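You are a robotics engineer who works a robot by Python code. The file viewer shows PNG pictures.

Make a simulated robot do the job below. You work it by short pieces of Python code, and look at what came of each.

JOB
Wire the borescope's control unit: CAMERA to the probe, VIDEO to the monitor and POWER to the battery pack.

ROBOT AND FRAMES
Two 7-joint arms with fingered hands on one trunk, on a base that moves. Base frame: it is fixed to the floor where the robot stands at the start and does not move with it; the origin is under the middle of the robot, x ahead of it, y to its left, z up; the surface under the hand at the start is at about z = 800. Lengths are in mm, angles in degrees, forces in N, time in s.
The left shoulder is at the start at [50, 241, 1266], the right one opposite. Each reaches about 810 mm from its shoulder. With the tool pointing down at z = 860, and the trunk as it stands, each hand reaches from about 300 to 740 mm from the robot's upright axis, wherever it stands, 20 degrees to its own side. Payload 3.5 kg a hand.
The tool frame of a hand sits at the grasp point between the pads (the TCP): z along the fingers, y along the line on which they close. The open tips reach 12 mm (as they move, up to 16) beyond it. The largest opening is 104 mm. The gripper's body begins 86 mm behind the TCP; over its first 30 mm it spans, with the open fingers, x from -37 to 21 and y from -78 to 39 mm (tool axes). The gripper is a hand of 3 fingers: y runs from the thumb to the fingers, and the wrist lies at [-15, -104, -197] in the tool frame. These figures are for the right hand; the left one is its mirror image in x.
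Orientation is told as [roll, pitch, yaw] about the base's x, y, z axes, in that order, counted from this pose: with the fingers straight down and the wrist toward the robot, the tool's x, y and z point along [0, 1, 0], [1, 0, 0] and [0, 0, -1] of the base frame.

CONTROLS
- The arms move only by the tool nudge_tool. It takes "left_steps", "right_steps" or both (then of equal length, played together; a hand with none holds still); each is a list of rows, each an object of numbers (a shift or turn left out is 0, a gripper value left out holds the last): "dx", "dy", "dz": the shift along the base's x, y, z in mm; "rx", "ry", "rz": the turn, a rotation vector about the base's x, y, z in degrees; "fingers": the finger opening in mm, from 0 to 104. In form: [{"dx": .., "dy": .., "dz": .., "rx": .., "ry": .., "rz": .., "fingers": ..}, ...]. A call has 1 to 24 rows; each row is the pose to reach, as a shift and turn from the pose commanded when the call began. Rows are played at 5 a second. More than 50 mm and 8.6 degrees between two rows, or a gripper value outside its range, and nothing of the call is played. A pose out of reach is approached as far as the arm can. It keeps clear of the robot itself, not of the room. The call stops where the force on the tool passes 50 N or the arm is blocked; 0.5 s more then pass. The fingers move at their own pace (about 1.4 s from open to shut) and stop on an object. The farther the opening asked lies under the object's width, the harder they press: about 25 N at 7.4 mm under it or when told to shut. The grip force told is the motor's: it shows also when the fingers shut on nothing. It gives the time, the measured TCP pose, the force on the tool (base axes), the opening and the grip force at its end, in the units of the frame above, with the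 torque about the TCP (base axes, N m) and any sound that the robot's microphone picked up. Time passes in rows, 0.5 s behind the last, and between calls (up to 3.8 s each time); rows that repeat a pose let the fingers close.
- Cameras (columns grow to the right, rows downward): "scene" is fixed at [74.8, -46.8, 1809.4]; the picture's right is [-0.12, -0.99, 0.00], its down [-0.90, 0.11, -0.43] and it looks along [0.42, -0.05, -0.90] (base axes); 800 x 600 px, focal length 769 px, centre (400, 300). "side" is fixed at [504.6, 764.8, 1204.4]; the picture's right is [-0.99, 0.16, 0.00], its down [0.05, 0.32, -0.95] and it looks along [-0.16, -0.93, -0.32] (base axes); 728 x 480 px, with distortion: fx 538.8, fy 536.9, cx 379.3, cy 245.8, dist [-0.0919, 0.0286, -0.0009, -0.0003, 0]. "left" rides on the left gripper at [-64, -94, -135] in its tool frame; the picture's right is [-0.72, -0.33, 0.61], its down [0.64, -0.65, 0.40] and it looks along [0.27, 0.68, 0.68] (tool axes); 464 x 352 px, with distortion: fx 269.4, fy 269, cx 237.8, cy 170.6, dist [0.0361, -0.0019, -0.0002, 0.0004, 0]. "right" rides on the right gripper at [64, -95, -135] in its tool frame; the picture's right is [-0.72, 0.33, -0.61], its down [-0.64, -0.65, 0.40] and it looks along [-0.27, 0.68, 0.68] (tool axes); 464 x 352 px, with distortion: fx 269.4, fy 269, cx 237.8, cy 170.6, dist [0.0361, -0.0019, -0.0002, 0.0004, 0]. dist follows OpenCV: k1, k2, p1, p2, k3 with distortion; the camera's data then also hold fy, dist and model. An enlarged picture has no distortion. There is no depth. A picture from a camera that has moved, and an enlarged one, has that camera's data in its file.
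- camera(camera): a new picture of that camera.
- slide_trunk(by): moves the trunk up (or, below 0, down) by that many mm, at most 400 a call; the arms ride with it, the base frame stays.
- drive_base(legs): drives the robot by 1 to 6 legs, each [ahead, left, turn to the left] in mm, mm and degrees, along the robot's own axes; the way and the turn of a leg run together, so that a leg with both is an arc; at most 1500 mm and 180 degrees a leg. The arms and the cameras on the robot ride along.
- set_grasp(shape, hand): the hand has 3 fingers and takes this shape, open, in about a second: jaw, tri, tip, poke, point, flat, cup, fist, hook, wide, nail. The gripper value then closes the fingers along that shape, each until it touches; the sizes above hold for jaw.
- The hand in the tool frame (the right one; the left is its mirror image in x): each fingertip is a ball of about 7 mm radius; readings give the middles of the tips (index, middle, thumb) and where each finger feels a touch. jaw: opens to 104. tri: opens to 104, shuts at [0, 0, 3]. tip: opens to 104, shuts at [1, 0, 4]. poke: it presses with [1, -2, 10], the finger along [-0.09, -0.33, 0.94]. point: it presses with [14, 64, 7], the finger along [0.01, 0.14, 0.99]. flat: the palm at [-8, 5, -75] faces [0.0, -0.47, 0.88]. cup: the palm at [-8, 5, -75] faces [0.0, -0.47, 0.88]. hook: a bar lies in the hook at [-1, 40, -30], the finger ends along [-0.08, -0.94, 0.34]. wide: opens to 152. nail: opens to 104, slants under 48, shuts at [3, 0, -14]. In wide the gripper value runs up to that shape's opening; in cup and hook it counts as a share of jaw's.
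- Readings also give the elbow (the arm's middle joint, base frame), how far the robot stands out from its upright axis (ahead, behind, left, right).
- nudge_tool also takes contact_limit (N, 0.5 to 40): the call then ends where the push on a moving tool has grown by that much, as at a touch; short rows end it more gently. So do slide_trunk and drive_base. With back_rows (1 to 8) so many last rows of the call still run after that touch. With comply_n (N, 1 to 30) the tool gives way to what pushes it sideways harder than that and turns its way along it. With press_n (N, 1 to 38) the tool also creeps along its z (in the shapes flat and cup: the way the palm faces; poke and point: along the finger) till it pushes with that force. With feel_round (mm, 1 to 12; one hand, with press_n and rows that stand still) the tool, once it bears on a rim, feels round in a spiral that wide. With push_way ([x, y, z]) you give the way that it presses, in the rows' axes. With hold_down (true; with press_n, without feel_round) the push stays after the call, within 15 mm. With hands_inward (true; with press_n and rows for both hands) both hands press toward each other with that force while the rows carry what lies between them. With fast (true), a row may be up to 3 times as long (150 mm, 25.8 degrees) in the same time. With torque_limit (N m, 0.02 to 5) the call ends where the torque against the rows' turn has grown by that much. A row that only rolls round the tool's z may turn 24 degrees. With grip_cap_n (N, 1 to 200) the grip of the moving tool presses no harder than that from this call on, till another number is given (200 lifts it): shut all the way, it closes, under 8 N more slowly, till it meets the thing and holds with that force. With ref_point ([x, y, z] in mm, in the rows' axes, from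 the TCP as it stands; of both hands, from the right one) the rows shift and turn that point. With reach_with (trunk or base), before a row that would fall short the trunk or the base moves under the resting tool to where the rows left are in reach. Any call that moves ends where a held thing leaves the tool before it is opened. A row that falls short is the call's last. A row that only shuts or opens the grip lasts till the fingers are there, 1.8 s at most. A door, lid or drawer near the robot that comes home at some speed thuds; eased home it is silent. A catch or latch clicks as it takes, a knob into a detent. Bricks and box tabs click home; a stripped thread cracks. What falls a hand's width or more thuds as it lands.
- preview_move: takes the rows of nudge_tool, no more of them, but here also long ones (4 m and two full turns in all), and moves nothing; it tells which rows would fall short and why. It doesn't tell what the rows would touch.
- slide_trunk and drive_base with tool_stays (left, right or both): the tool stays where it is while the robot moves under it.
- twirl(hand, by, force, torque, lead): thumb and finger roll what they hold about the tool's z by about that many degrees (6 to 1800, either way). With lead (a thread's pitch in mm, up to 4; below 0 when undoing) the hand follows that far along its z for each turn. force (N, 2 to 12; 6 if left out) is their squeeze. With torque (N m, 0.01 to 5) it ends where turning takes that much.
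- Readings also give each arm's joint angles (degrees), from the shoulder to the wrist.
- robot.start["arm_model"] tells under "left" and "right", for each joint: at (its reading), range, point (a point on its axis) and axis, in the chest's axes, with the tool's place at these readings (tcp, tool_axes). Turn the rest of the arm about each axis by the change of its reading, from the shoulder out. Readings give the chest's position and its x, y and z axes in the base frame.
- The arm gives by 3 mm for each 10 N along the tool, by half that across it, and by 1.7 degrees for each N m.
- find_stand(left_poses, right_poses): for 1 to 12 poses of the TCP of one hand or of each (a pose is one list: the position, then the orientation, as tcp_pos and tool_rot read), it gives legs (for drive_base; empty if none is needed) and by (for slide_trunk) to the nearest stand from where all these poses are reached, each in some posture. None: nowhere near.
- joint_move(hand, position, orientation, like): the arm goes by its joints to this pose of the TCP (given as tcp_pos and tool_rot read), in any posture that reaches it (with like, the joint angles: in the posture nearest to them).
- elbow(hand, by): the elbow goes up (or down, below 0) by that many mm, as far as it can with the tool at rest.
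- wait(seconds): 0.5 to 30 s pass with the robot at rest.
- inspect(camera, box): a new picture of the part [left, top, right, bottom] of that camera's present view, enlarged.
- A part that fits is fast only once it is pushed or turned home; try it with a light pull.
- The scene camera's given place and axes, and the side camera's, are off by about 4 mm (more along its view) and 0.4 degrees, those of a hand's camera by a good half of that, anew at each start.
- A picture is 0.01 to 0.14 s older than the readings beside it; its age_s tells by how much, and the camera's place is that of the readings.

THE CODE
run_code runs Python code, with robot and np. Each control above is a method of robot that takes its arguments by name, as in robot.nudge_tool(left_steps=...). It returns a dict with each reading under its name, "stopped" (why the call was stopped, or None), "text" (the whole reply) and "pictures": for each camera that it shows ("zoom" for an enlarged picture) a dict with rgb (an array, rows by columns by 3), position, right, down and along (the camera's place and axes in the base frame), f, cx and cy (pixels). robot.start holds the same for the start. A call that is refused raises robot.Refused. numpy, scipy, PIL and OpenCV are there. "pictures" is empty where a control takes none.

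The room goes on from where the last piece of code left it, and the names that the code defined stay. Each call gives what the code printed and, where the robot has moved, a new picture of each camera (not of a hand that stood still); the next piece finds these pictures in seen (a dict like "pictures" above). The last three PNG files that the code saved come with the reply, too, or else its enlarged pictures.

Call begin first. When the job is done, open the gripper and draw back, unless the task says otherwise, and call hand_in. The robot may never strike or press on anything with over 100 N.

Request:
begin()

```text
The code runs in /workdir/runs/start0.
t: 0.0
left_tcp_pos: [566.2, 40.6, 1153.2]
left_tool_rot: [0.1, 0.1, 0.0]
left_wrist_force: [0.0, -0.3, -0.9]
left_moment: [-0.02, -0.01, 0.01]
left_width: 103.6
left_gripper_force: 0.0
left_shape: jaw
left_fingertips: [[-6.0, 58.4, 3.3], [11.2, 59.0, 4.7], [0.1, -59.2, 1.6]]
left_joint angles: [70.6, -0.4, -36.6, 87.5, 17.6, -110.7, 39.6]
left_elbow: [334.5, 221.8, 1165.6]
right_tcp_pos: [476.4, -307.6, 1118.1]
right_tool_rot: [0.1, 0.0, 0.1]
right_wrist_force: [0.5, 0.4, 0.4]
right_moment: [0.01, -0.02, 0.01]
right_width: 103.7
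right_gripper_force: 0.1
right_shape: jaw
right_fingertips: [[5.9, 58.3, 2.3], [-10.1, 59.5, 4.0], [0.9, -59.5, 1.4]]
right_joint angles: [46.6, 46.3, -14.8, 121.1, 48.2, -105.5, 32.9]
right_elbow: [212.9, -451.4, 1127.5]
trunk travel left (down, up): [-362.0, 392.0]
robot x, y, heading: [1.3, -0.4, -0.2]
stands out: [642.0, 240.0, 304.0, 531.0]
chest position: [30.3, -0.5, 1267.5]
chest axes: [[0.9965, 0.0, -0.0833], [0.0, 1.0, 0.0], [0.0833, 0.0, 0.9965]]
at 0 s; pictures: scene, right, left, side
```

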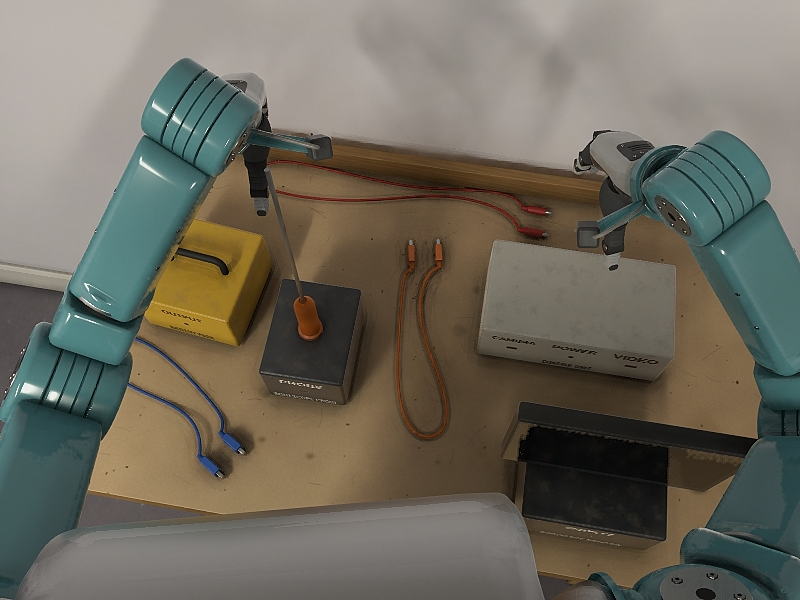

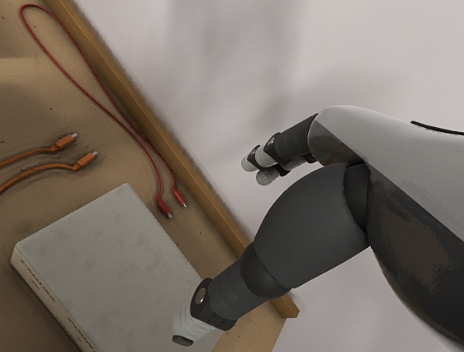

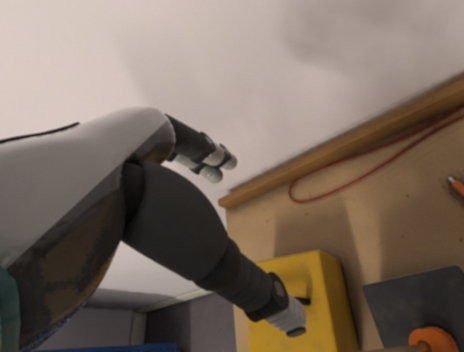

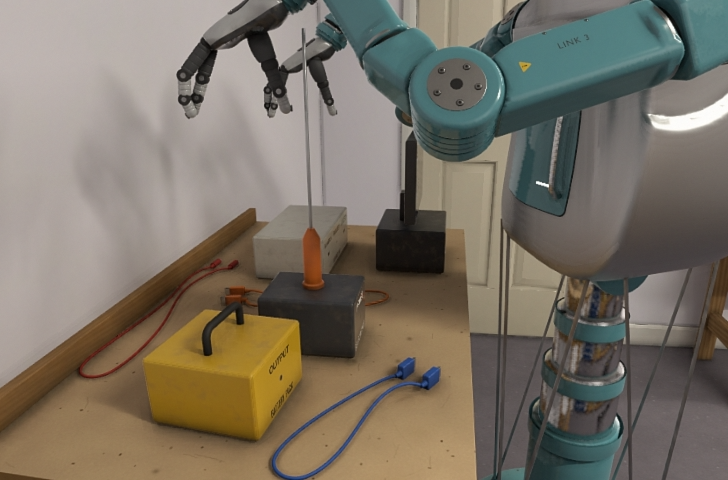

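```python
from PIL import Image
import time
def save(p,name):
    Image.fromarray(np.asarray(p['rgb']).astype(np.uint8)).save(name)
def insp(cam,box,name):
    r=robot.inspect(camera=cam,box=box); p=r['pictures']['zoom']; save(p,name); return p
z1=insp('scene',[460,290,690,410],'a.png')
z2=insp('scene',[130,200,380,420],'b.png')
z3=insp('scene',[490,390,770,590],'c.png')
print({k:(v if k!='rgb' else np.shape(v)) for k,v in z1.items()})
print(robot.start.keys())
print(robot.start['arm_model'])
```

```text
{'position': array([  74.8,  -46.8, 1809.4]), 'right': array([-0.1243, -0.9922,  0.    ]), 'down': array([-0.8977,  0.1124, -0.426 ]), 'along': array([ 0.4227, -0.0529, -0.9047]), 'f': 2676.2, 'cx': -208.7, 'cy': 126.1, 'age_s': 0.046, 'rgb': (600, 800, 3)}
dict_keys(['stopped', 'text', 't', 'left_tcp_pos', 'left_tool_rot', 'left_wrist_force', 'left_moment', 'left_width', 'left_gripper_force', 'left_shape', 'left_fingertips', 'left_joint angles', 'left_elbow', 'right_tcp_pos', 'right_tool_rot', 'right_wrist_force', 'right_moment', 'right_width', 'right_gripper_force', 'right_shape', 'right_fingertips', 'right_joint angles', 'right_elbow', 'trunk travel left (down, up)', 'robot x, y, heading', 'stands out', 'chest position', 'chest axes', 'pictures', 'arm_model'])
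{'left': {'at': [70.64, -0.36, -36.6, 87.55, 17.61, -110.71, 39.58], 'range': [[-66.0, 170.0], [-23.0, 147.0], [-147.0, 147.0], [2.0, 144.0], [-164.0, 164.0], [-115.0, 115.0], [-172.0, 172.0]], 'point': [[20.0, 173.5, 0.0], [20.0, 240.5, 0.0], [105.4, 239.9, -30.0], [312.1, 221.5, -78.2], [365.8, 168.9, -22.4], [423.1, 56.1, 118.5], [459.7, 56.1, 77.4]], 'axis': [[0.0, -1.0, 0.0], [0.3315, 0.0, 0.9435], [-0.9434, 0.0064, 0.3315], [-0.2024, -0.8028, -0.5608], [-0.3027, 0.5959, -0.7438], [-0.4747, -0.771, -0.4245], [-0.666, -0.0007, 0.7459]], 'slides': [False, False, False, False, False, False, False], 'tcp': [543.6, 41.1, -69.4], 'tool_axes': [[-0.0007, 1.0, 0.0003], [0.9966, 0.0007, 0.083], [0.083, 0.0003, -0.9966]]}, 'right': {'at': [46.62, 46.3, -14.78, 121.06, 48.18, -105.52, 32.91], 'range': [[-66.0, 170.0], [-23.0, 147.0], [-147.0, 147.0], [2.0, 144.0], [-164.0, 164.0], [-115.0, 115.0], [-172.0, 172.0]], 'point': [[20.0, -173.5, 0.0], [20.0, -240.5, 0.0], [65.4, -305.9, -42.9], [194.4, -453.5, -126.6], [256.4, -422.0, -63.9], [336.8, -322.8, 75.8], [373.4, -322.8, 34.8]], 'axis': [[0.0, -1.0, 0.0], [-0.6868, 0.0, -0.7269], [0.5022, -0.723, -0.4745], [-0.3329, -0.668, 0.6656], [0.4246, 0.524, 0.7383], [0.4055, -0.8392, 0.3624], [0.6663, 0.0, -0.7457]], 'slides': [False, False, False, False, False, False, False], 'tcp': [457.3, -307.7, -112.0], 'tool_axes': [[-0.0005, 1.0, -0.0005], [0.9965, 0.0005, 0.0834], [0.0834, -0.0004, -0.9965]]}}
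at 0 s; pictures: a.png, b.png, c.png
```

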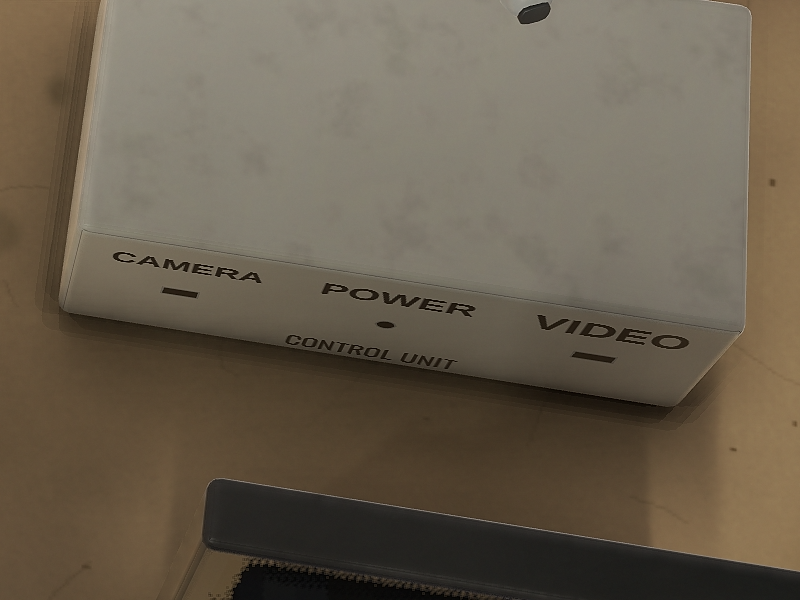

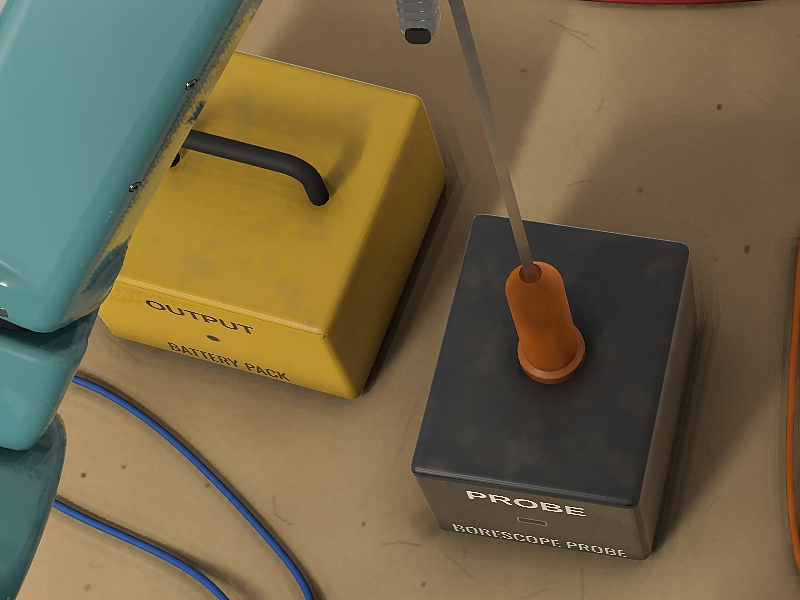

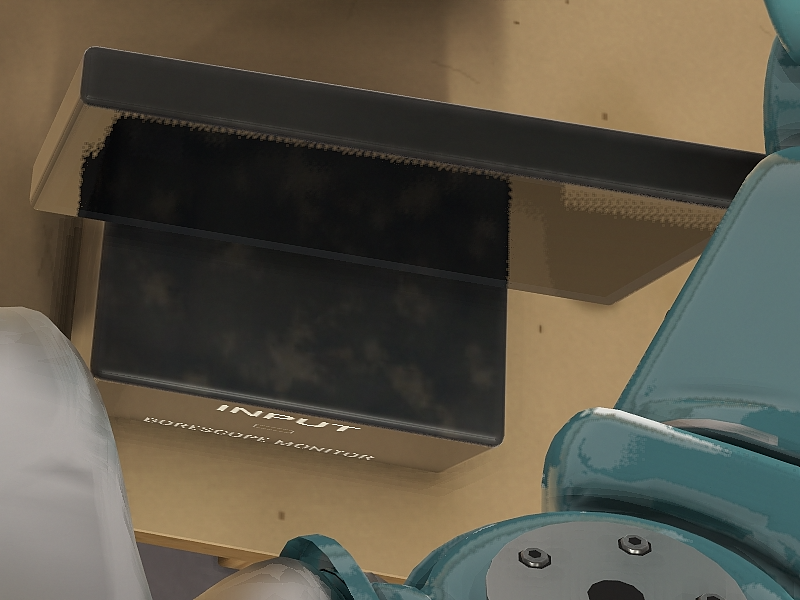

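```python
z1=insp('scene',[380,215,470,285],'a.png')
z2=insp('scene',[180,415,270,490],'b.png')
z3=insp('scene',[490,185,580,255],'c.png')
```

```text
at 0 s; pictures: a.png, b.png, c.png
```

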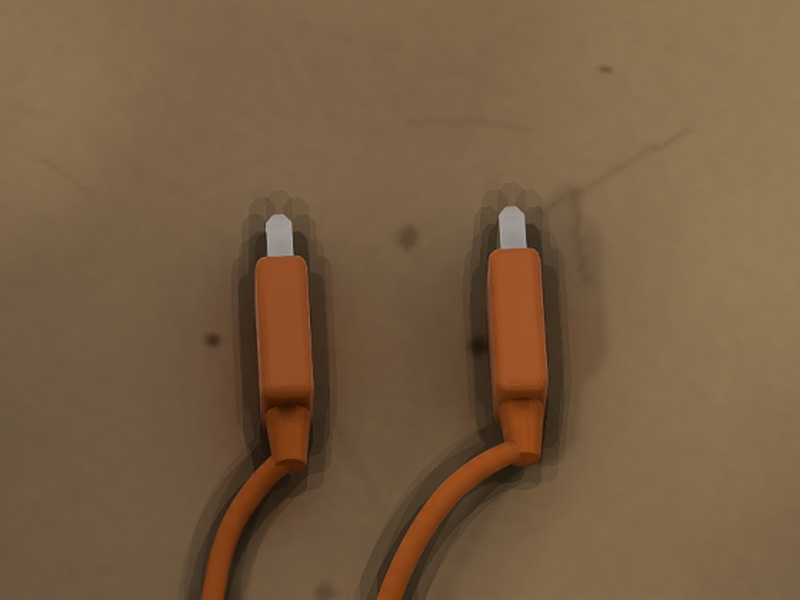

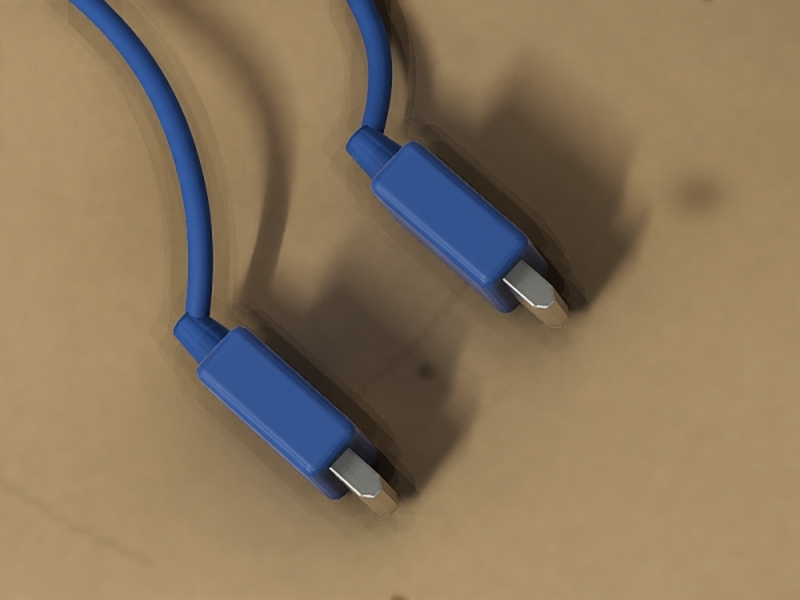

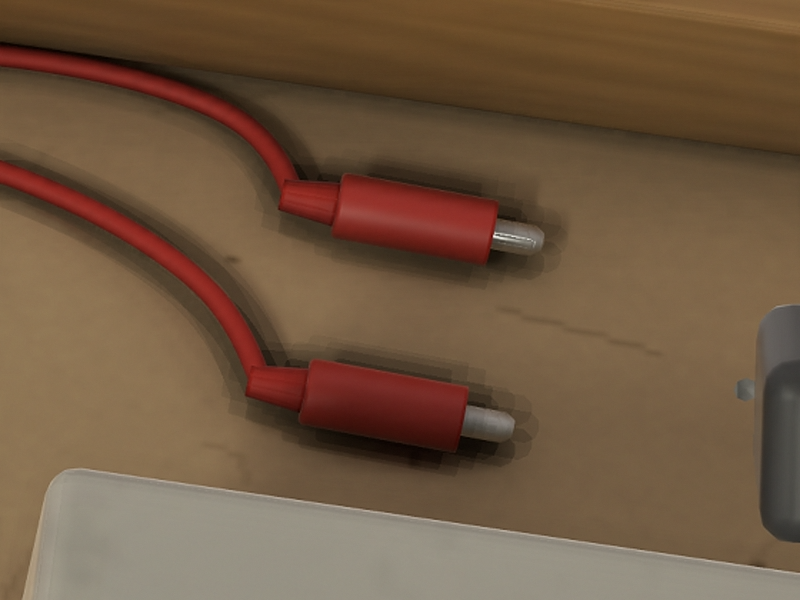

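```python
z1=insp('side',[370,340,460,405],'a.png')
z2=insp('side',[195,245,285,320],'b.png')
z3=insp('side',[240,170,470,370],'c.png')
```

```text
at 0 s; pictures: a.png, b.png, c.png
```

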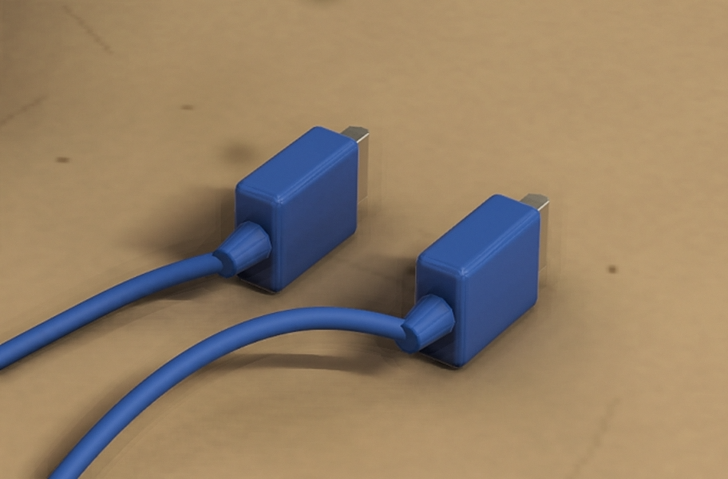

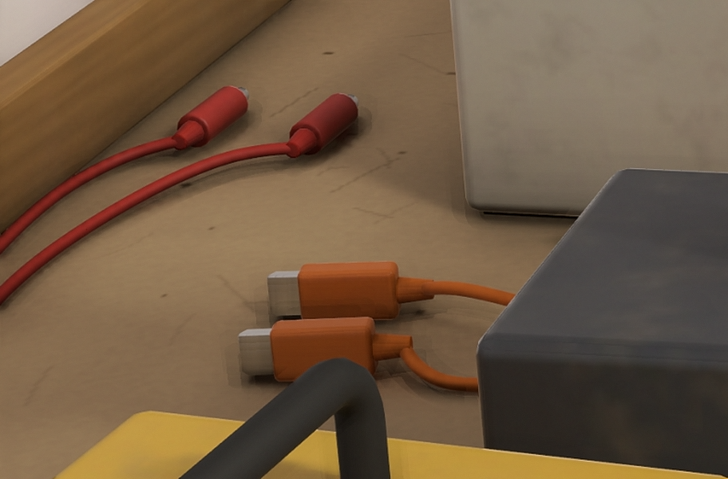

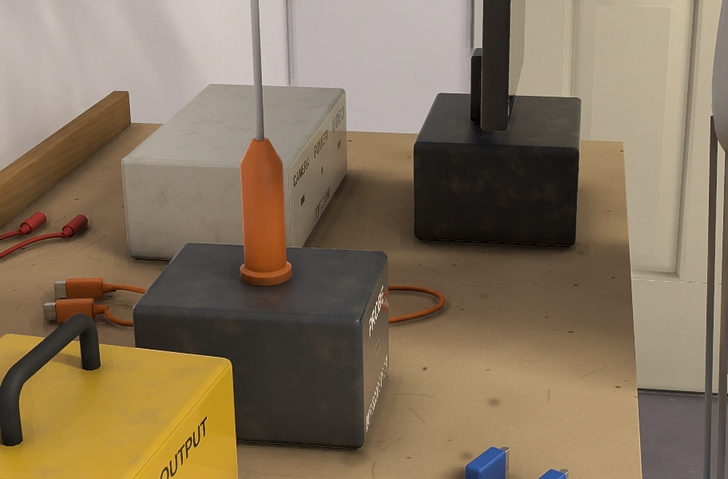

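```python
import cv2
from scipy.spatial.transform import Rotation as Rot
np.set_printoptions(precision=1,suppress=True,linewidth=160)
def ray(p,u,v):
    fx=p['f']; fy=p.get('fy',fx)
    if p.get('dist') is not None and np.any(p.get('dist')):
        K=np.array([[fx,0,p['cx']],[0,fy,p['cy']],[0,0,1.]])
        x,y=cv2.undistortPoints(np.array([[[u,v]]],float),K,np.array(p['dist'],float))[0,0]
    else: x=(u-p['cx'])/fx; y=(v-p['cy'])/fy
    d=np.array(p['along'])+x*np.array(p['right'])+y*np.array(p['down'])
    return np.array(p['position'],float),d/np.linalg.norm(d)
def onz(p,u,v,z):
    o,d=ray(p,u,v); return o+d*(z-o[2])/d[2]
def onplane(p,u,v,P,n):
    o,d=ray(p,u,v); n=np.array(n,float); return o+d*((np.array(P)-o)@n)/(d@n)
def tri(*obs):
    A=np.zeros((3,3));b=np.zeros(3);rs=[]
    for p,u,v in obs:
        o,d=ray(p,u,v); M=np.eye(3)-np.outer(d,d); A+=M;b+=M@o; rs.append((o,M))
    X=np.linalg.solve(A,b); return X,np.array([np.linalg.norm(M@(X-o)) for o,M in rs])
def proj(p,X):
    X=np.array(X,float)-np.array(p['position']); x=X@np.array(p['right']); y=X@np.array(p['down']); z=X@np.array(p['along'])
    x=x/z;y=y/z
    if p.get('dist') is not None:
        k1,k2,p1,p2,k3=p['dist']; r2=x*x+y*y; g=1+k1*r2+k2*r2*r2+k3*r2**3
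        x,y=x*g+2*p1*x*y+p2*(r2+2*x*x), y*g+p1*(r2+2*y*y)+2*p2*x*y
    return np.array([p['cx']+p['f']*x,p['cy']+p.get('fy',p['f'])*y]).T
S0=robot.start['pictures']
print({k:(v if k!='rgb' else 0) for k,v in S0['side'].items()})
Zcu=insp('scene',[460,290,690,410],'a.png')
Zpb=insp('scene',[130,200,380,420],'b.png')
Zmo=insp('scene',[490,390,770,590],'c.png')
Zor=insp('scene',[380,215,470,285],'a.png')
Zbl=insp('scene',[180,415,270,490],'b.png')
Zre=insp('scene',[490,185,580,255],'c.png')
Sbl=insp('side',[370,340,460,405],'a.png')
Sor=insp('side',[195,245,285,320],'b.png')
Sbx=insp('side',[240,170,470,370],'c.png')
print('CU top front left',tri((Zcu,80,230),(Sbx,289,168)))
print('CU top front right',tri((Zcu,745,333),(Sbx,346,90)))
print('CU bot front right',tri((Zcu,678,406),(Sbx,346,172)))
print('CAM',tri((Zcu,180,293),(Sbx,303,200)))
print('POW',tri((Zcu,385,325),(Sbx,322,170)))
print('VID',tri((Zcu,593,357),(Sbx,338,145)))
print('probe top front left',tri((Zpb,412,472),(Sbx,364,321)))
print('probe top front right',tri((Zpb,638,506),(Sbx,388,253)))
print('probe top back left',tri((Zpb,476,214),(Sbx,134,310)))
print('probe top back right',tri((Zpb,690,243),(Sbx,187,242)))
print('probe bot front left',tri((Zpb,441,530),(Sbx,362,447)))
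print('mon top front left',tri((Zmo,92,375),(Sbx,579,149)))
print('mon top front right',tri((Zmo,503,444),(Sbx,581,98)))
print('blue tip A',tri((Zbl,548,305),(Sbl,364,128)))
print('blue tip B',tri((Zbl,376,494),(Sbl,545,195)))
print('or tip L',tri((Zor,279,215),(Sor,240,333)))
print('or tip R',tri((Zor,512,207),(Sor,269,274)))
print('red far',tri((Zre,543,240),(Sor,247,92)))
print('red near',tri((Zre,514,427),(Sor,356,99)))
Sbt=insp('side',[130,290,330,450],'a.png')
Sall=insp('side',[280,0,520,230],'b.png')
```

```text
{'position': array([ 504.6,  764.8, 1204.4]), 'right': array([-1. ,  0.2,  0. ]), 'down': array([ 0.1,  0.3, -0.9]), 'along': array([-0.2, -0.9, -0.3]), 'f': 538.8, 'cx': 379.3, 'cy': 245.8, 'fy': 536.9, 'dist': array([-0.1,  0. , -0. , -0. ,  0. ]), 'model': 'radial', 'age_s': 0.016, 'rgb': 0}
CU top front left (array([ 450.4, -202.7,  887. ]), array([0.7, 0.7]))
CU top front right (array([ 379.3, -438.3,  887.1]), array([0.5, 0.5]))
CU bot front right (array([ 380.7, -439.5,  802.2]), array([0.7, 0.7]))
CAM (array([ 437.1, -243.9,  844.5]), array([1., 1.]))
POW (array([ 414.1, -319.7,  845.1]), array([1.1, 1.1]))
VID (array([ 391.8, -396.3,  844. ]), array([1.1, 1.1]))
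probe top front left (array([426.6,  89. , 886.4]), array([0.1, 0.1]))
probe top front right (array([397.5, -13.9, 886.1]), array([0.5, 0.5]))
probe top back left (array([559.1,  51.4, 885.9]), array([1.3, 1.3]))
probe top back right (array([528.9, -51.7, 887.5]), array([1., 1.]))
probe bot front left (array([427.6,  88.2, 801.6]), array([1.4, 1.4]))
mon top front left (array([ 210.5, -207.6,  889.2]), array([0.4, 0.4]))
mon top front right (array([ 162.9, -367. ,  888.5]), array([0., 0.]))
blue tip A (array([346.3, 125. , 815.3]), array([0.9, 0.9]))
blue tip B (array([318.5, 153.8, 815.2]), array([0.6, 0.6]))
or tip L (array([ 638.1, -133.6,  812.7]), array([1.7, 1.7]))
or tip R (array([ 634.4, -173.9,  813.2]), array([1.7, 1.7]))
red far (array([ 661.2, -353. ,  806.1]), array([1., 1.]))
red near (array([ 624.3, -340. ,  806.1]), array([0.9, 0.9]))
at 0 s; pictures: c.png, a.png, b.png
```

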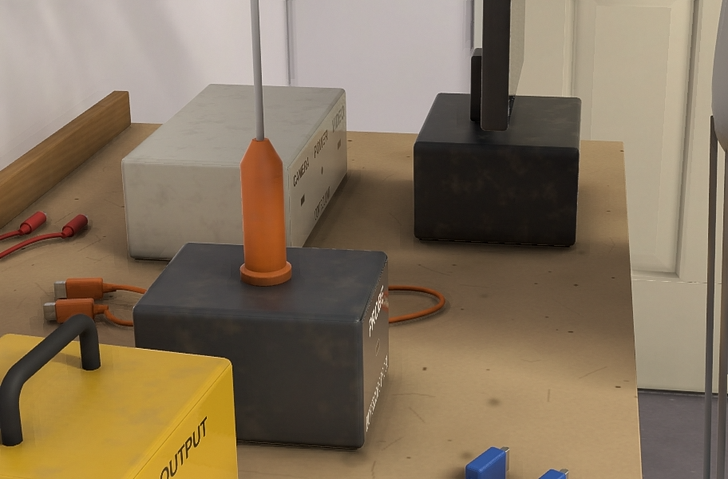

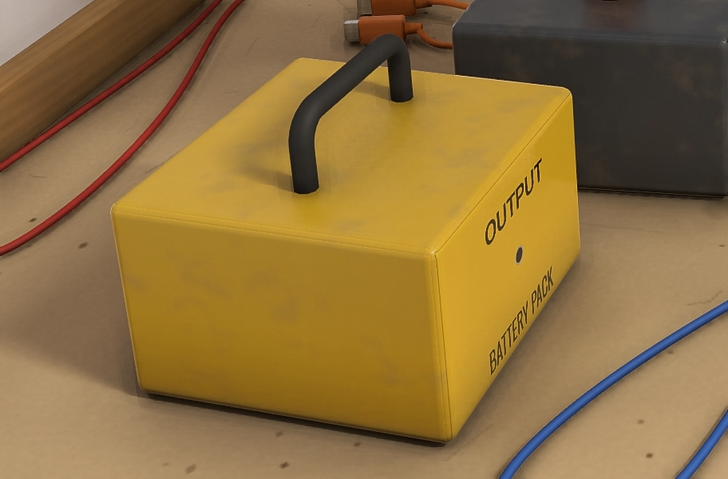

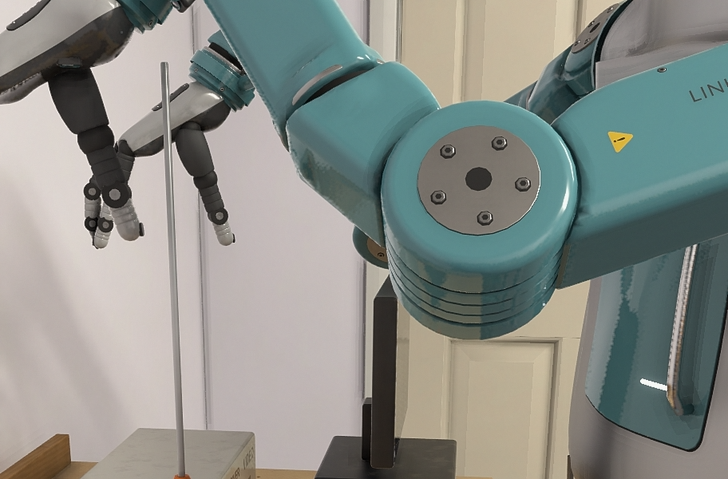

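```python
def multi(cam_boxes,name,w=400,h=300):
    ps=[robot.inspect(camera=c,box=b)['pictures']['zoom'] for c,b in cam_boxes]
    return ps
Z1=insp('scene',[492,333,532,363],'a.png')
Z2=insp('scene',[611,351,651,381],'b.png')
Z3=insp('scene',[276,376,316,406],'c.png')
print(Z1['f'],Z2['f'],Z3['f'])
```

```text
12310.5 12310.5 12310.5
at 0 s; pictures: a.png, b.png, c.png
```

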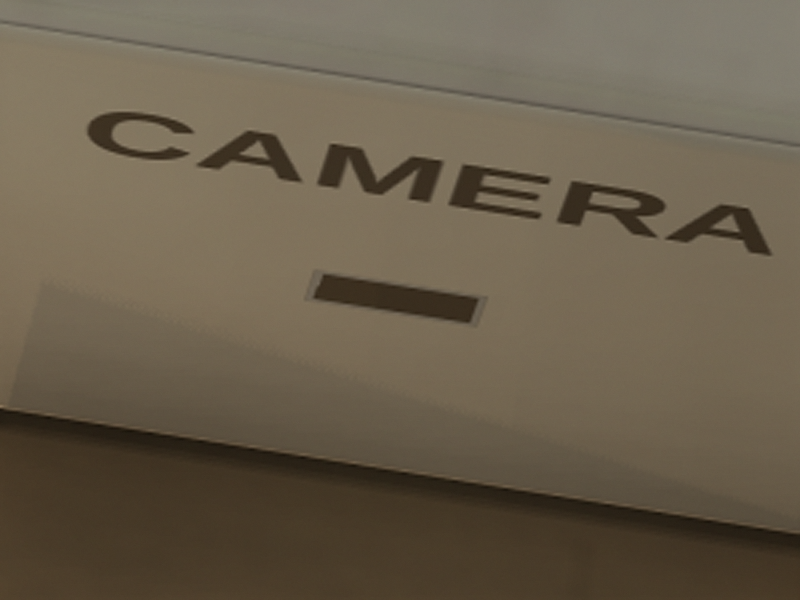

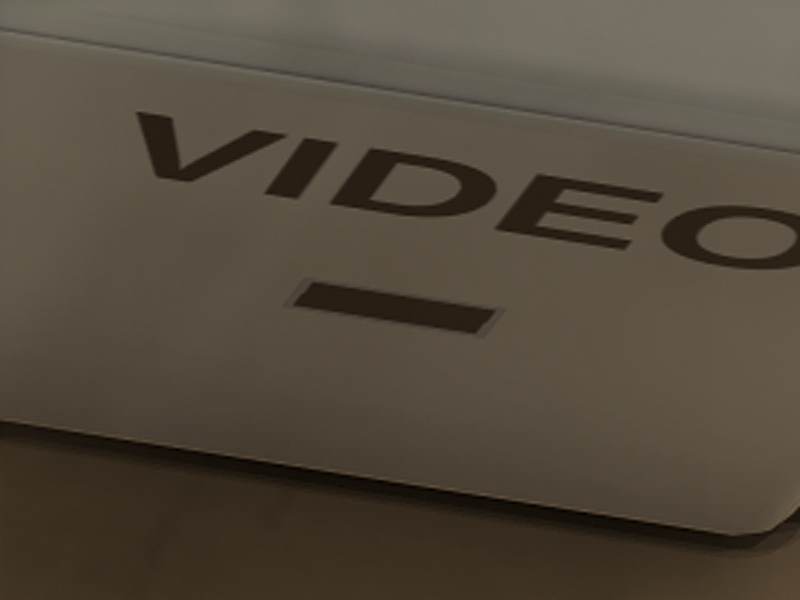

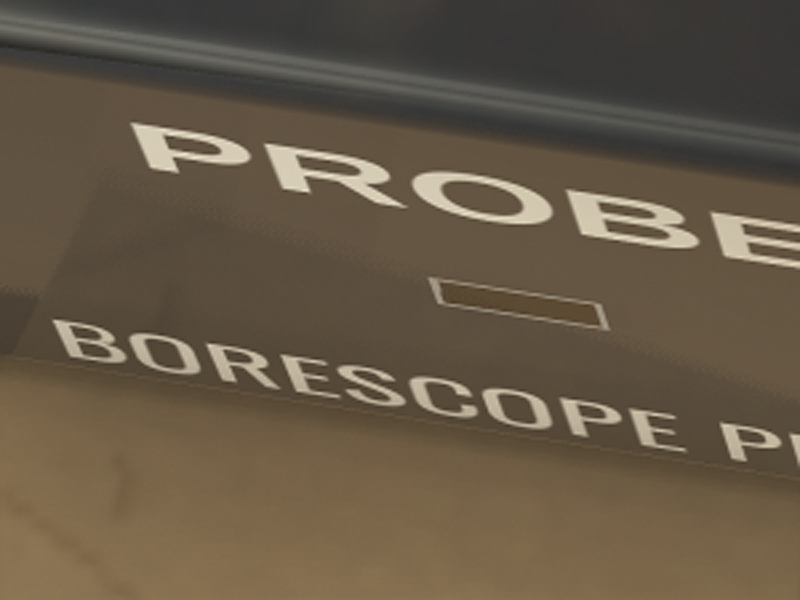

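```python
th=np.radians(-16.6)
EX=np.array([np.cos(th),np.sin(th),0]);EY=np.array([-np.sin(th),np.cos(th),0]);EZ=np.array([0,0,1.])
RT=np.stack([EX,EY,EZ],1)
def T(X): return RT.T@np.array(X,float)
def B(X): return RT@np.array(X,float)
for nm,Z,P,pts in [('cam',Z1,[437.1,-243.9,844.5],[(322,273),(479,297),(470,324),(313,299)]),('vid',Z2,[391.8,-396.3,844],[(311,282),(496,310),(478,334),(292,306)]),('probe',Z3,[412,37.5,845],[(439,281),(596,305),(602,327),(445,303)])]:
    print(nm,[T(onplane(Z,u,v,P,EX)) for u,v in pts])
# blades
print('blue blade height',tri((Zbl,548,305),(Sbl,364,128))[0], onplane(Sbl,368,130,[346.3,125,815.3],[1,0,0]))
o=np.array([346.3,125,815.3]); n=Sbl['position']-o; n[2]=0
print(onplane(Sbl,367,131,o,n),onplane(Sbl,367,195,o,n))
o=np.array([318.5,153.8,815.2]); n=Sbl['position']-o; n[2]=0
print(onplane(Sbl,548,199,o,n),onplane(Sbl,546,270,o,n))
for o,a,b in [([638.1,-133.6,812.7],(260,335),(261,375)),([634.4,-173.9,813.2],(285,278),(286,317))]:
    n=Sor['position']-np.array(o); n[2]=0
    print(onplane(Sor,*a,o,n),onplane(Sor,*b,o,n))
print('or body', [onz(Zor,u,v,815) for u,v in [(256,257),(306,257),(260,392),(311,392),(267,256),(292,256),(279,214)]])
print('or body R', [onz(Zor,u,v,815) for u,v in [(489,250),(539,250),(496,386),(546,386),(512,206)]])
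print('blue body', [onz(Zbl,u,v,819) for u,v in [(412,141),(372,181),(489,286),(530,243)]])
print('blue body B', [onz(Zbl,u,v,819) for u,v in [(240,326),(197,369),(313,475),(356,431)]])
print('red far', [onz(Zre,u,v,806) for u,v in [(341,174),(333,237),(498,201),(488,264),(545,241),(280,195)]])
print('red near', [onz(Zre,u,v,806) for u,v in [(310,360),(300,422),(468,387),(457,451),(515,428),(248,380)]])
print('bat',tri((Zpb,213,338),(Sbt,519,255)),tri((Zpb,325,335),(Sbt,572,90)),tri((Zpb,422,96),(Sbt,298,58)))
print('batTL',onz(Sbt,435,253,887),onz(Sbt,112,208,887))
print('rod top',tri((S0['scene'],267,168),(Sall,164,63)))
print('screen top left front/back',tri((Zmo,82,103),(Sall,393,296)),tri((Zmo,87,46),(Sall,374,296)))
print('screen bot left',tri((Zmo,31,207),(Sall,393,467)))
print('mon back left',onz(Sbx,414,141,888))
print('CU back',onz(Sbx,122,161,887),onz(Sbx,210,85,887))
print('table edges',[T(onz(S0['scene'],u,v,800)) for u,v in [(90,490),(580,578),(300,163),(600,204)]])
```

```text
cam [array([ 488.6, -102.5,  845.3]), array([ 488.6, -115.7,  845.3]), array([ 488.6, -115.8,  839.1]), array([ 488.6, -102.5,  839.3])]
vid [array([ 488.7, -261.2,  843.6]), array([ 488.7, -276.4,  843.7]), array([ 488.7, -276.5,  837.9]), array([ 488.7, -261.1,  837.8])]
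probe [array([384.1, 162.4, 839.6]), array([384.1, 149.1, 840. ]), array([384.1, 149.2, 834.2]), array([384.1, 162.6, 833.8])]
blue blade height [346.3 125.  815.3] [346.3 124.6 814.9]
[346.6 124.9 814.9] [346.3 125.  800.8]
[318.5 153.8 814.5] [318.4 153.8 799.2]
[ 634.4 -134.2  812.4] [ 635.2 -134.   800.3]
[ 631.5 -174.3  812.3] [ 632.3 -174.2  800.1]
or body [array([ 627.1, -128.1,  815. ]), array([ 626. , -136.7,  815. ]), array([ 600.9, -125.4,  815. ]), array([ 599.8, -134.1,  815. ]), array([ 627.1, -130.1,  815. ]), array([ 626.5, -134.3,  815. ]), array([ 635.1, -133.2,  815. ])]
or body R [array([ 623.5, -168.2,  815. ]), array([ 622.4, -176.8,  815. ]), array([ 597. , -165.6,  815. ]), array([ 596. , -174.1,  815. ]), array([ 631.6, -173.4,  815. ])]
blue body [array([374.5, 145.8, 819. ]), array([368.6, 152.5, 819. ]), array([348.7, 134.1, 819. ]), array([355. , 127.2, 819. ])]
blue body B [array([347.1, 174.4, 819. ]), array([340.9, 181.4, 819. ]), array([321.4, 163.2, 819. ]), array([327.6, 156.1, 819. ])]
red far [array([ 678.2, -319.9,  806. ]), array([ 665.4, -315.9,  806. ]), array([ 669.1, -346.5,  806. ]), array([ 656.5, -342.1,  806. ]), array([ 659.9, -353.1,  806. ]), array([ 675.2, -308.2,  806. ])]
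red near [array([ 641.1, -307. ,  806. ]), array([ 628.9, -302.8,  806. ]), array([ 632.2, -333.5,  806. ]), array([ 619.8, -328.9,  806. ]), array([ 623.1, -340. ,  806. ]), array([ 638.4, -295.4,  806. ])]
bat (array([528.6, 191.1, 842.6]), array([1.5, 1.5])) (array([503.1, 127.1, 885.7]), array([1.3, 1.3])) (array([629.5,  74.5, 886.5]), array([1.6, 1.6]))
batTL [557.6 253.9 887. ] [683.6 200.9 887. ]
rod top (array([ 479.2,   20.2, 1249.3]), array([1.2, 1.2]))
screen top left front/back (array([ 277. , -190.7, 1071.8]), array([3.2, 3.2])) (array([ 295.1, -195.7, 1072.1]), array([1.3, 1.3]))
screen bot left (array([ 276.2, -191.3,  914. ]), array([0.3, 0.3]))
mon back left [ 341.5 -256.8  888. ]
CU back [ 583.3 -244.2  887. ] [ 510.8 -481.   887. ]
table edges [array([218.6, 407.1, 800. ]), array([ 214.9, -227.9,  800. ]), array([764.3, 250.2, 800. ]), array([ 765.8, -222.4,  800. ])]
at 0 s; pictures: none, as the robot has not moved
```

```python
R0=np.array([[0,1,0],[1,0,0],[0,0,-1.]]).T
def rpy2R(rpy): return Rot.from_euler('xyz',rpy,degrees=True).as_matrix()@R0
def R2rpy(R): return Rot.from_matrix(R@R0.T).as_euler('xyz',degrees=True)
last=dict(robot.start)
def upd(r):
    for k,v in r.items():
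        if k not in('pictures',): last[k]=v
    return r
def pose(h): return np.array(last[h+'_tcp_pos'],float),rpy2R(last[h+'_tool_rot'])
AM=robot.start['arm_model']
def fk(h,q,chest=None):
    m=AM[h]; Rm=np.eye(3); t=np.zeros(3); pts=[];axs=[];Rs=[]
    for i in range(7):
        p=np.array(m['point'][i]); a=np.array(m['axis'][i]); a=a/np.linalg.norm(a)
        pts.append(Rm@p+t); axs.append(Rm@a)
        Ri=Rot.from_rotvec(a*np.radians(q[i]-m['at'][i])).as_matrix()
        t=t+Rm@(p-Ri@p); Rm=Rm@Ri
    P=Rm@np.array(m['tcp'])+t; Rt=Rm@np.array(m['tool_axes']).T
    if chest is None: chest=(np.array(last['chest position']),np.array(last['chest axes']).T)
    c,C=chest
    return C@P+c, C@Rt, np.array(pts)@C.T+c, np.array(axs)@C.T
for h in('left','right'):
    P,R,pts,ax=fk(h,last[h+'_joint angles']); print(h,P,R2rpy(R)); print(pts); print((pts-P)@R)
r=robot.preview_move(left_steps=[{'dz':60},{'dz':60,'dy':200},{'dz':0,'dy':300,'dx':-50}]); print(r['text'])
```

```text
left [ 566.1   40.3 1152.6] [0.  0.1 0. ]
[[  50.2  173.  1265.8]
 [  50.2  240.  1265.8]
 [ 132.8  239.3 1228.8]
 [ 334.7  220.8 1163.4]
 [ 392.9  168.2 1214.4]
 [ 461.9   55.4 1350. ]
 [ 494.9   55.4 1305.9]]
[[ 133.1 -516.  -112.5]
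 [ 200.1 -515.9 -112.5]
 [ 199.4 -433.3  -75.5]
 [ 180.6 -231.3  -10.5]
 [ 128.  -173.2  -61.6]
 [  15.1 -104.5 -197.2]
 [  15.1  -71.4 -153.3]]
right [ 476.5 -307.9 1117.7] [-0.  -0.   0.1]
[[  50.2 -174.  1265.8]
 [  50.2 -241.  1265.8]
 [  91.9 -306.4 1219.3]
 [ 213.4 -454.  1125.1]
 [ 280.4 -422.4 1182.4]
 [ 372.1 -323.1 1314.8]
 [ 405.2 -323.1 1270.9]]
[[ 134.6 -426.1 -148.3]
 [  67.6 -426.2 -148.2]
 [   2.1 -384.6 -101.7]
 [-145.6 -263.3   -7.4]
 [-114.2 -196.3  -64.7]
 [ -15.1 -104.4 -197.2]
 [ -15.1  -71.4 -153.3]]
every row is in reach
left fingertips at the last pose, as now bent (base frame): [[574.0, 335.0, 1150.0], [575.0, 352.0, 1149.0], [457.0, 341.0, 1151.0]]
at 0 s; pictures: scene, side
```

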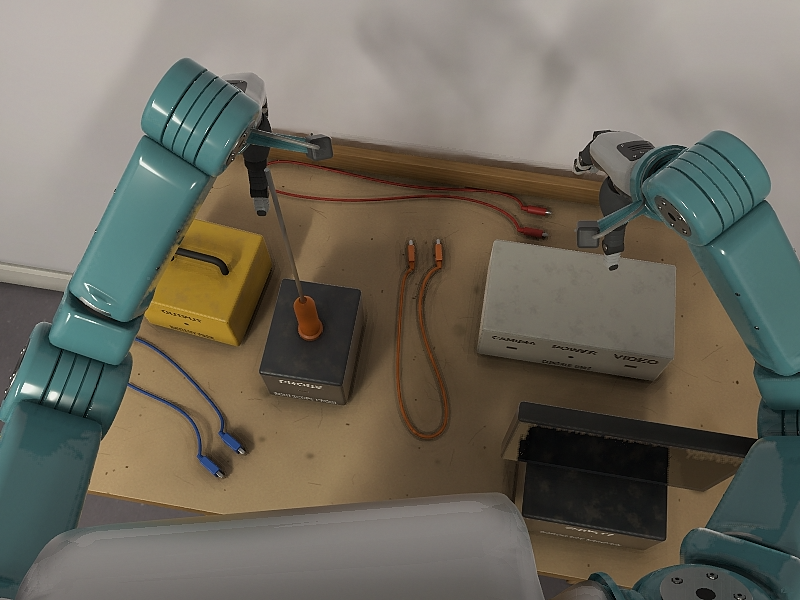

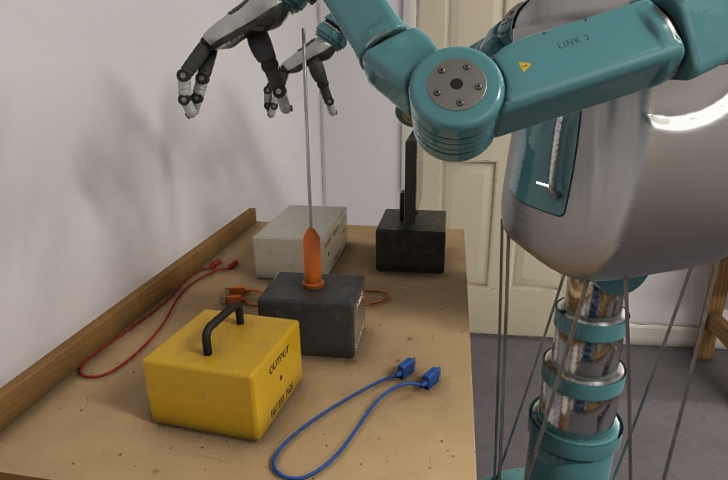

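```python
def brief(r,hs=('left','right')):
    s='t=%.0f stopped=%s'%(r.get('t',-1),r.get('stopped'))
    for h in hs:
        if h+'_tcp_pos' in r:
            s+='\n %s T=%s rpy=%s F(T)=%s M=%s w=%.1f g=%.1f q=%s'%(h,T(r[h+'_tcp_pos']),np.array(r[h+'_tool_rot']),T(r[h+'_wrist_force']),list(np.round(r[h+'_moment'],2)),r[h+'_width'],r[h+'_gripper_force'],np.round(r[h+'_joint angles']).astype(int))
    print(s)
def mkrows(P0,Ra,wps,step=30,astep=6,fingers=None):
    rows=[];Pp,Rp=P0,Ra
    for P,R in wps:
        P=np.array(P,float); rv=Rot.from_matrix(R@Rp.T).as_rotvec()
        n=max(1,int(np.ceil(max(np.linalg.norm(P-Pp)/step,np.degrees(np.linalg.norm(rv))/astep))))
        for i in range(1,n+1):
            Pi=Pp+(P-Pp)*i/n; Ri=Rot.from_rotvec(rv*i/n).as_matrix()@Rp
            rows.append((Pi,Ri))
        Pp,Rp=P,R
    return rows
def rel(P0,Ra,P,R,fingers=None):
    d=P-P0; v=Rot.from_matrix(R@Ra.T).as_rotvec(degrees=True)
    row=dict(dx=float(d[0]),dy=float(d[1]),dz=float(d[2]),rx=float(v[0]),ry=float(v[1]),rz=float(v[2]))
    if fingers is not None: row['fingers']=float(fingers)
    return row
def move(h,wps,step=30,astep=6,fingers=None,quiet=False,**kw):
    P0,Ra=pose(h)
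    wps=[(P0 if P is None else P,Ra if R is None else R) for P,R in wps]
    rows=mkrows(P0,Ra,wps,step,astep)
    while rows:
        ch,rows=rows[:24],rows[24:]
        r=upd(robot.nudge_tool(**{h+'_steps':[rel(P0,Ra,P,R,fingers) for P,R in ch]},**kw))
        P0,Ra=ch[-1]
        err=np.linalg.norm(np.array(r[h+'_tcp_pos'])-P0)
        if r['stopped'] or err>8:
            print('!! err',err,r['text']); return r
    if not quiet: brief(r,(h,))
    return r
def shift(h,d,**kw):
    P,R=pose(h); return move(h,[(P+B(d),R)],**kw)
def grip(h,w,n=1,**kw):
    r=upd(robot.nudge_tool(**{h+'_steps':[{'fingers':float(w)}]*n},**kw)); return r
P,R=pose('left')
r=move('left',[(P+[0,0,60],R),(P+[0,200,60],R),(P+[-40,340,-60],R)])
r=grip('left',9); print(r['text'])
```

```text
t=4 stopped=None
 left T=[ 395.8  514.3 1094.4] rpy=[0.1 0.1 0. ] F(T)=[-0.2 -0.7 -0.7] M=[np.float64(0.0), np.float64(-0.02), np.float64(-0.02)] w=103.6 g=0.2 q=[ 59  64 -39 104  61 -78  29]
t: 6.1
left_tcp_pos: [526.0, 380.1, 1094.3]
left_tool_rot: [0.1, 0.1, 0.0]
left_wrist_force: [-0.7, 0.8, -1.1]
left_mean force: [0.05, -0.12, -0.07]
left_moment: [0.02, 0.0, 0.02]
left_width: 8.4
left_gripper_force: 0.1
left_shape: jaw
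left_fingertips: [[-6.0, 10.3, 3.5], [10.8, 10.6, 2.9], [0.3, -9.4, 2.1]]
left_joint angles: [59.3, 64.4, -39.4, 103.7, 61.0, -78.1, 29.4]
left_elbow: [183.8, 505.2, 1197.0]
right_tcp_pos: [476.4, -307.6, 1118.1]
right_tool_rot: [0.1, 0.0, 0.1]
right_wrist_force: [0.0, -0.3, 0.0]
right_mean force: [-0.29, -0.24, 0.0]
right_moment: [-0.01, 0.0, 0.0]
right_width: 103.7
right_gripper_force: 0.2
right_shape: jaw
right_fingertips: [[5.9, 58.3, 2.3], [-10.1, 59.5, 4.0], [0.9, -59.5, 1.4]]
right_joint angles: [46.5, 46.3, -14.8, 121.1, 48.1, -105.4, 32.9]
right_elbow: [213.1, -456.9, 1125.7]
left joints allow a turn about the tool's z of: [110.0, -160.0]
trunk travel left (down, up): [-362.0, 392.0]
robot x, y, heading: [1.3, -0.4, -0.2]
stands out: [578.0, 240.0, 578.0, 531.0]
chest position: [30.2, -0.5, 1268.0]
chest axes: [[0.9965, 0.0, -0.083], [0.0, 1.0, 0.0], [0.083, 0.0, 0.9965]]
at 6 s; pictures: scene, left, side
```

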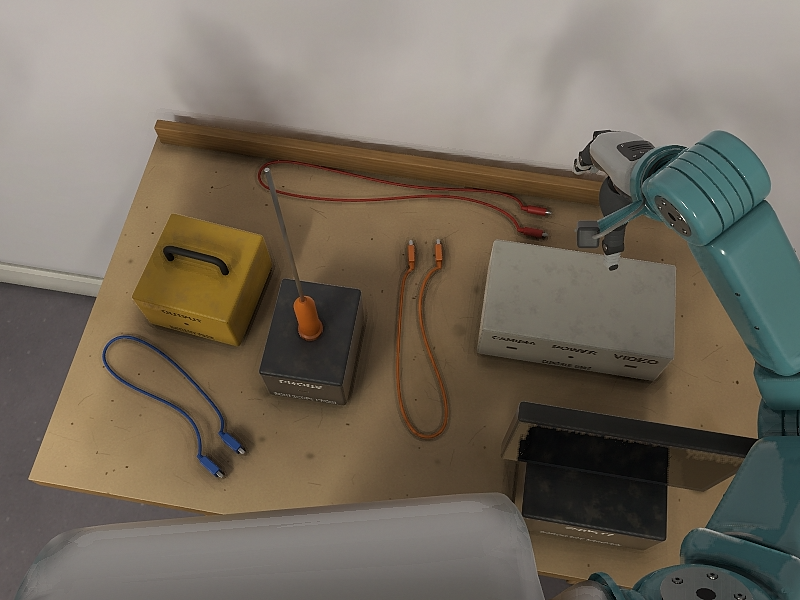

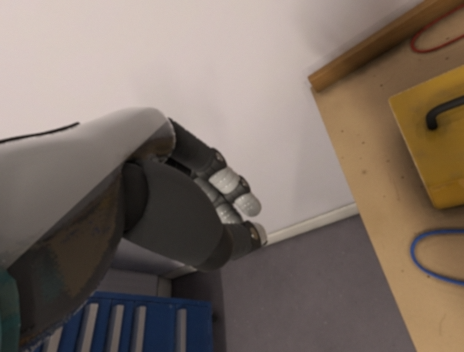

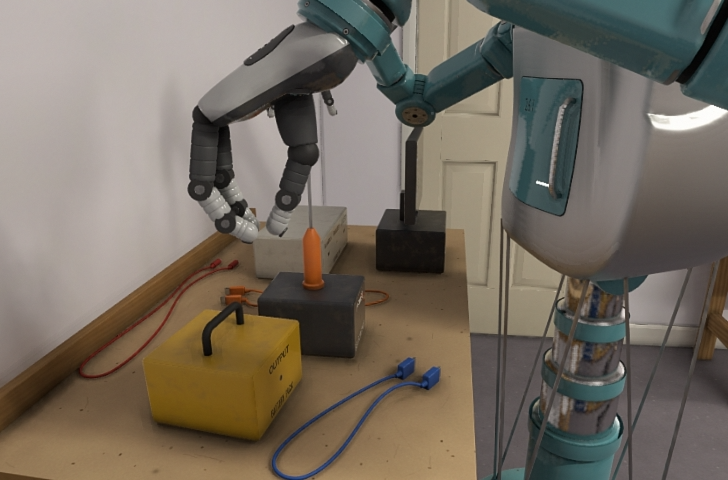

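```python
START=seen['scene']; save(START,'start_scene.png'); START_SIDE=seen['side']
Zh=insp('side',[130,10,430,260],'a.png')
Zh2=insp('side',[175,150,325,260],'b.png')
Zl=insp('left',[180,140,300,260],'c.png')
P,R=pose('left'); print(proj(Zh2,P), [proj(Zh2,P+R@np.array(t)) for t in last['left_fingertips']])
```

```text
[427.1 317.2] [array([368.8, 330. ]), array([360.4, 355.1]), array([484.1, 326.8])]
at 6 s; pictures: a.png, b.png, c.png
```

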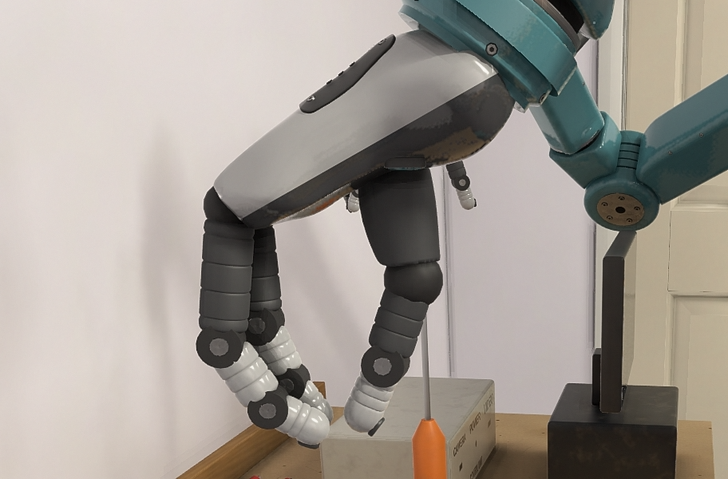

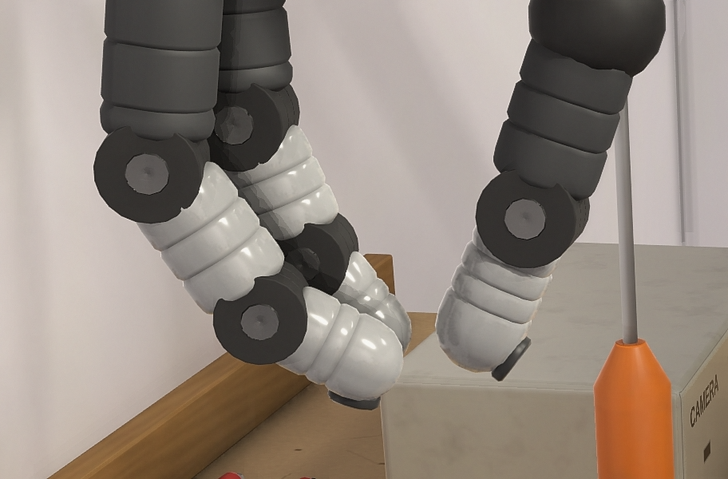

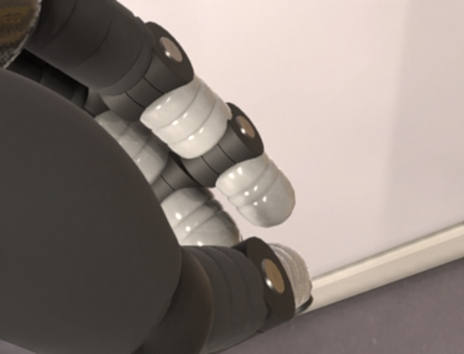

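```python
P,R=pose('left')
def tl(p,u,v,x): return R.T@(onplane(p,u,v,P+R[:,0]*x,R[:,0])-P)
for nm,u,v,x in [('PIP c',147,173,23),('PIP out',93,175,23),('PIP low',120,215,23),('DIP c',260,322,21),('DIP out',222,352,21),('DIP bottom',260,368,21),('nail',355,408,11),('tip',402,360,11),('thumb in',437,320,0),('thumb nail',497,380,0),('thumb IP',526,218,9)]:
    print(nm,tl(Zh2,u,v,x))
for nm,u,v,x in [('MCP',204,200,16),('back',300,110,10),('back2',395,35,10),('flange',402,12,15),('thumb mcp',442,283,0),('heel',515,110,10)]:
    print(nm,tl(Zh,u,v,x))
```

```text
PIP c [ 23.   39.1 -31.6]
PIP out [ 23.   47.1 -31.6]
PIP low [ 23.   43.8 -25.2]
DIP c [21.  24.8 -6.5]
DIP out [21.  31.1 -1.8]
DIP bottom [21.  25.5  1.2]
nail [11.  12.2 11.9]
tip [11.  4.  4.]
thumb in [ 0.  -1.6  0.6]
thumb nail [  0.  -11.   11.8]
thumb IP [  9.  -17.6 -18.7]
MCP [ 16.   39.8 -81.7]
back [  10.     5.5 -111.1]
back2 [  10.   -28.4 -135.5]
flange [  15.   -31.1 -142.3]
thumb mcp [ -0.  -41.8 -48.2]
heel [  10.   -69.7 -111. ]
at 6 s; pictures: none, as the robot has not moved
```

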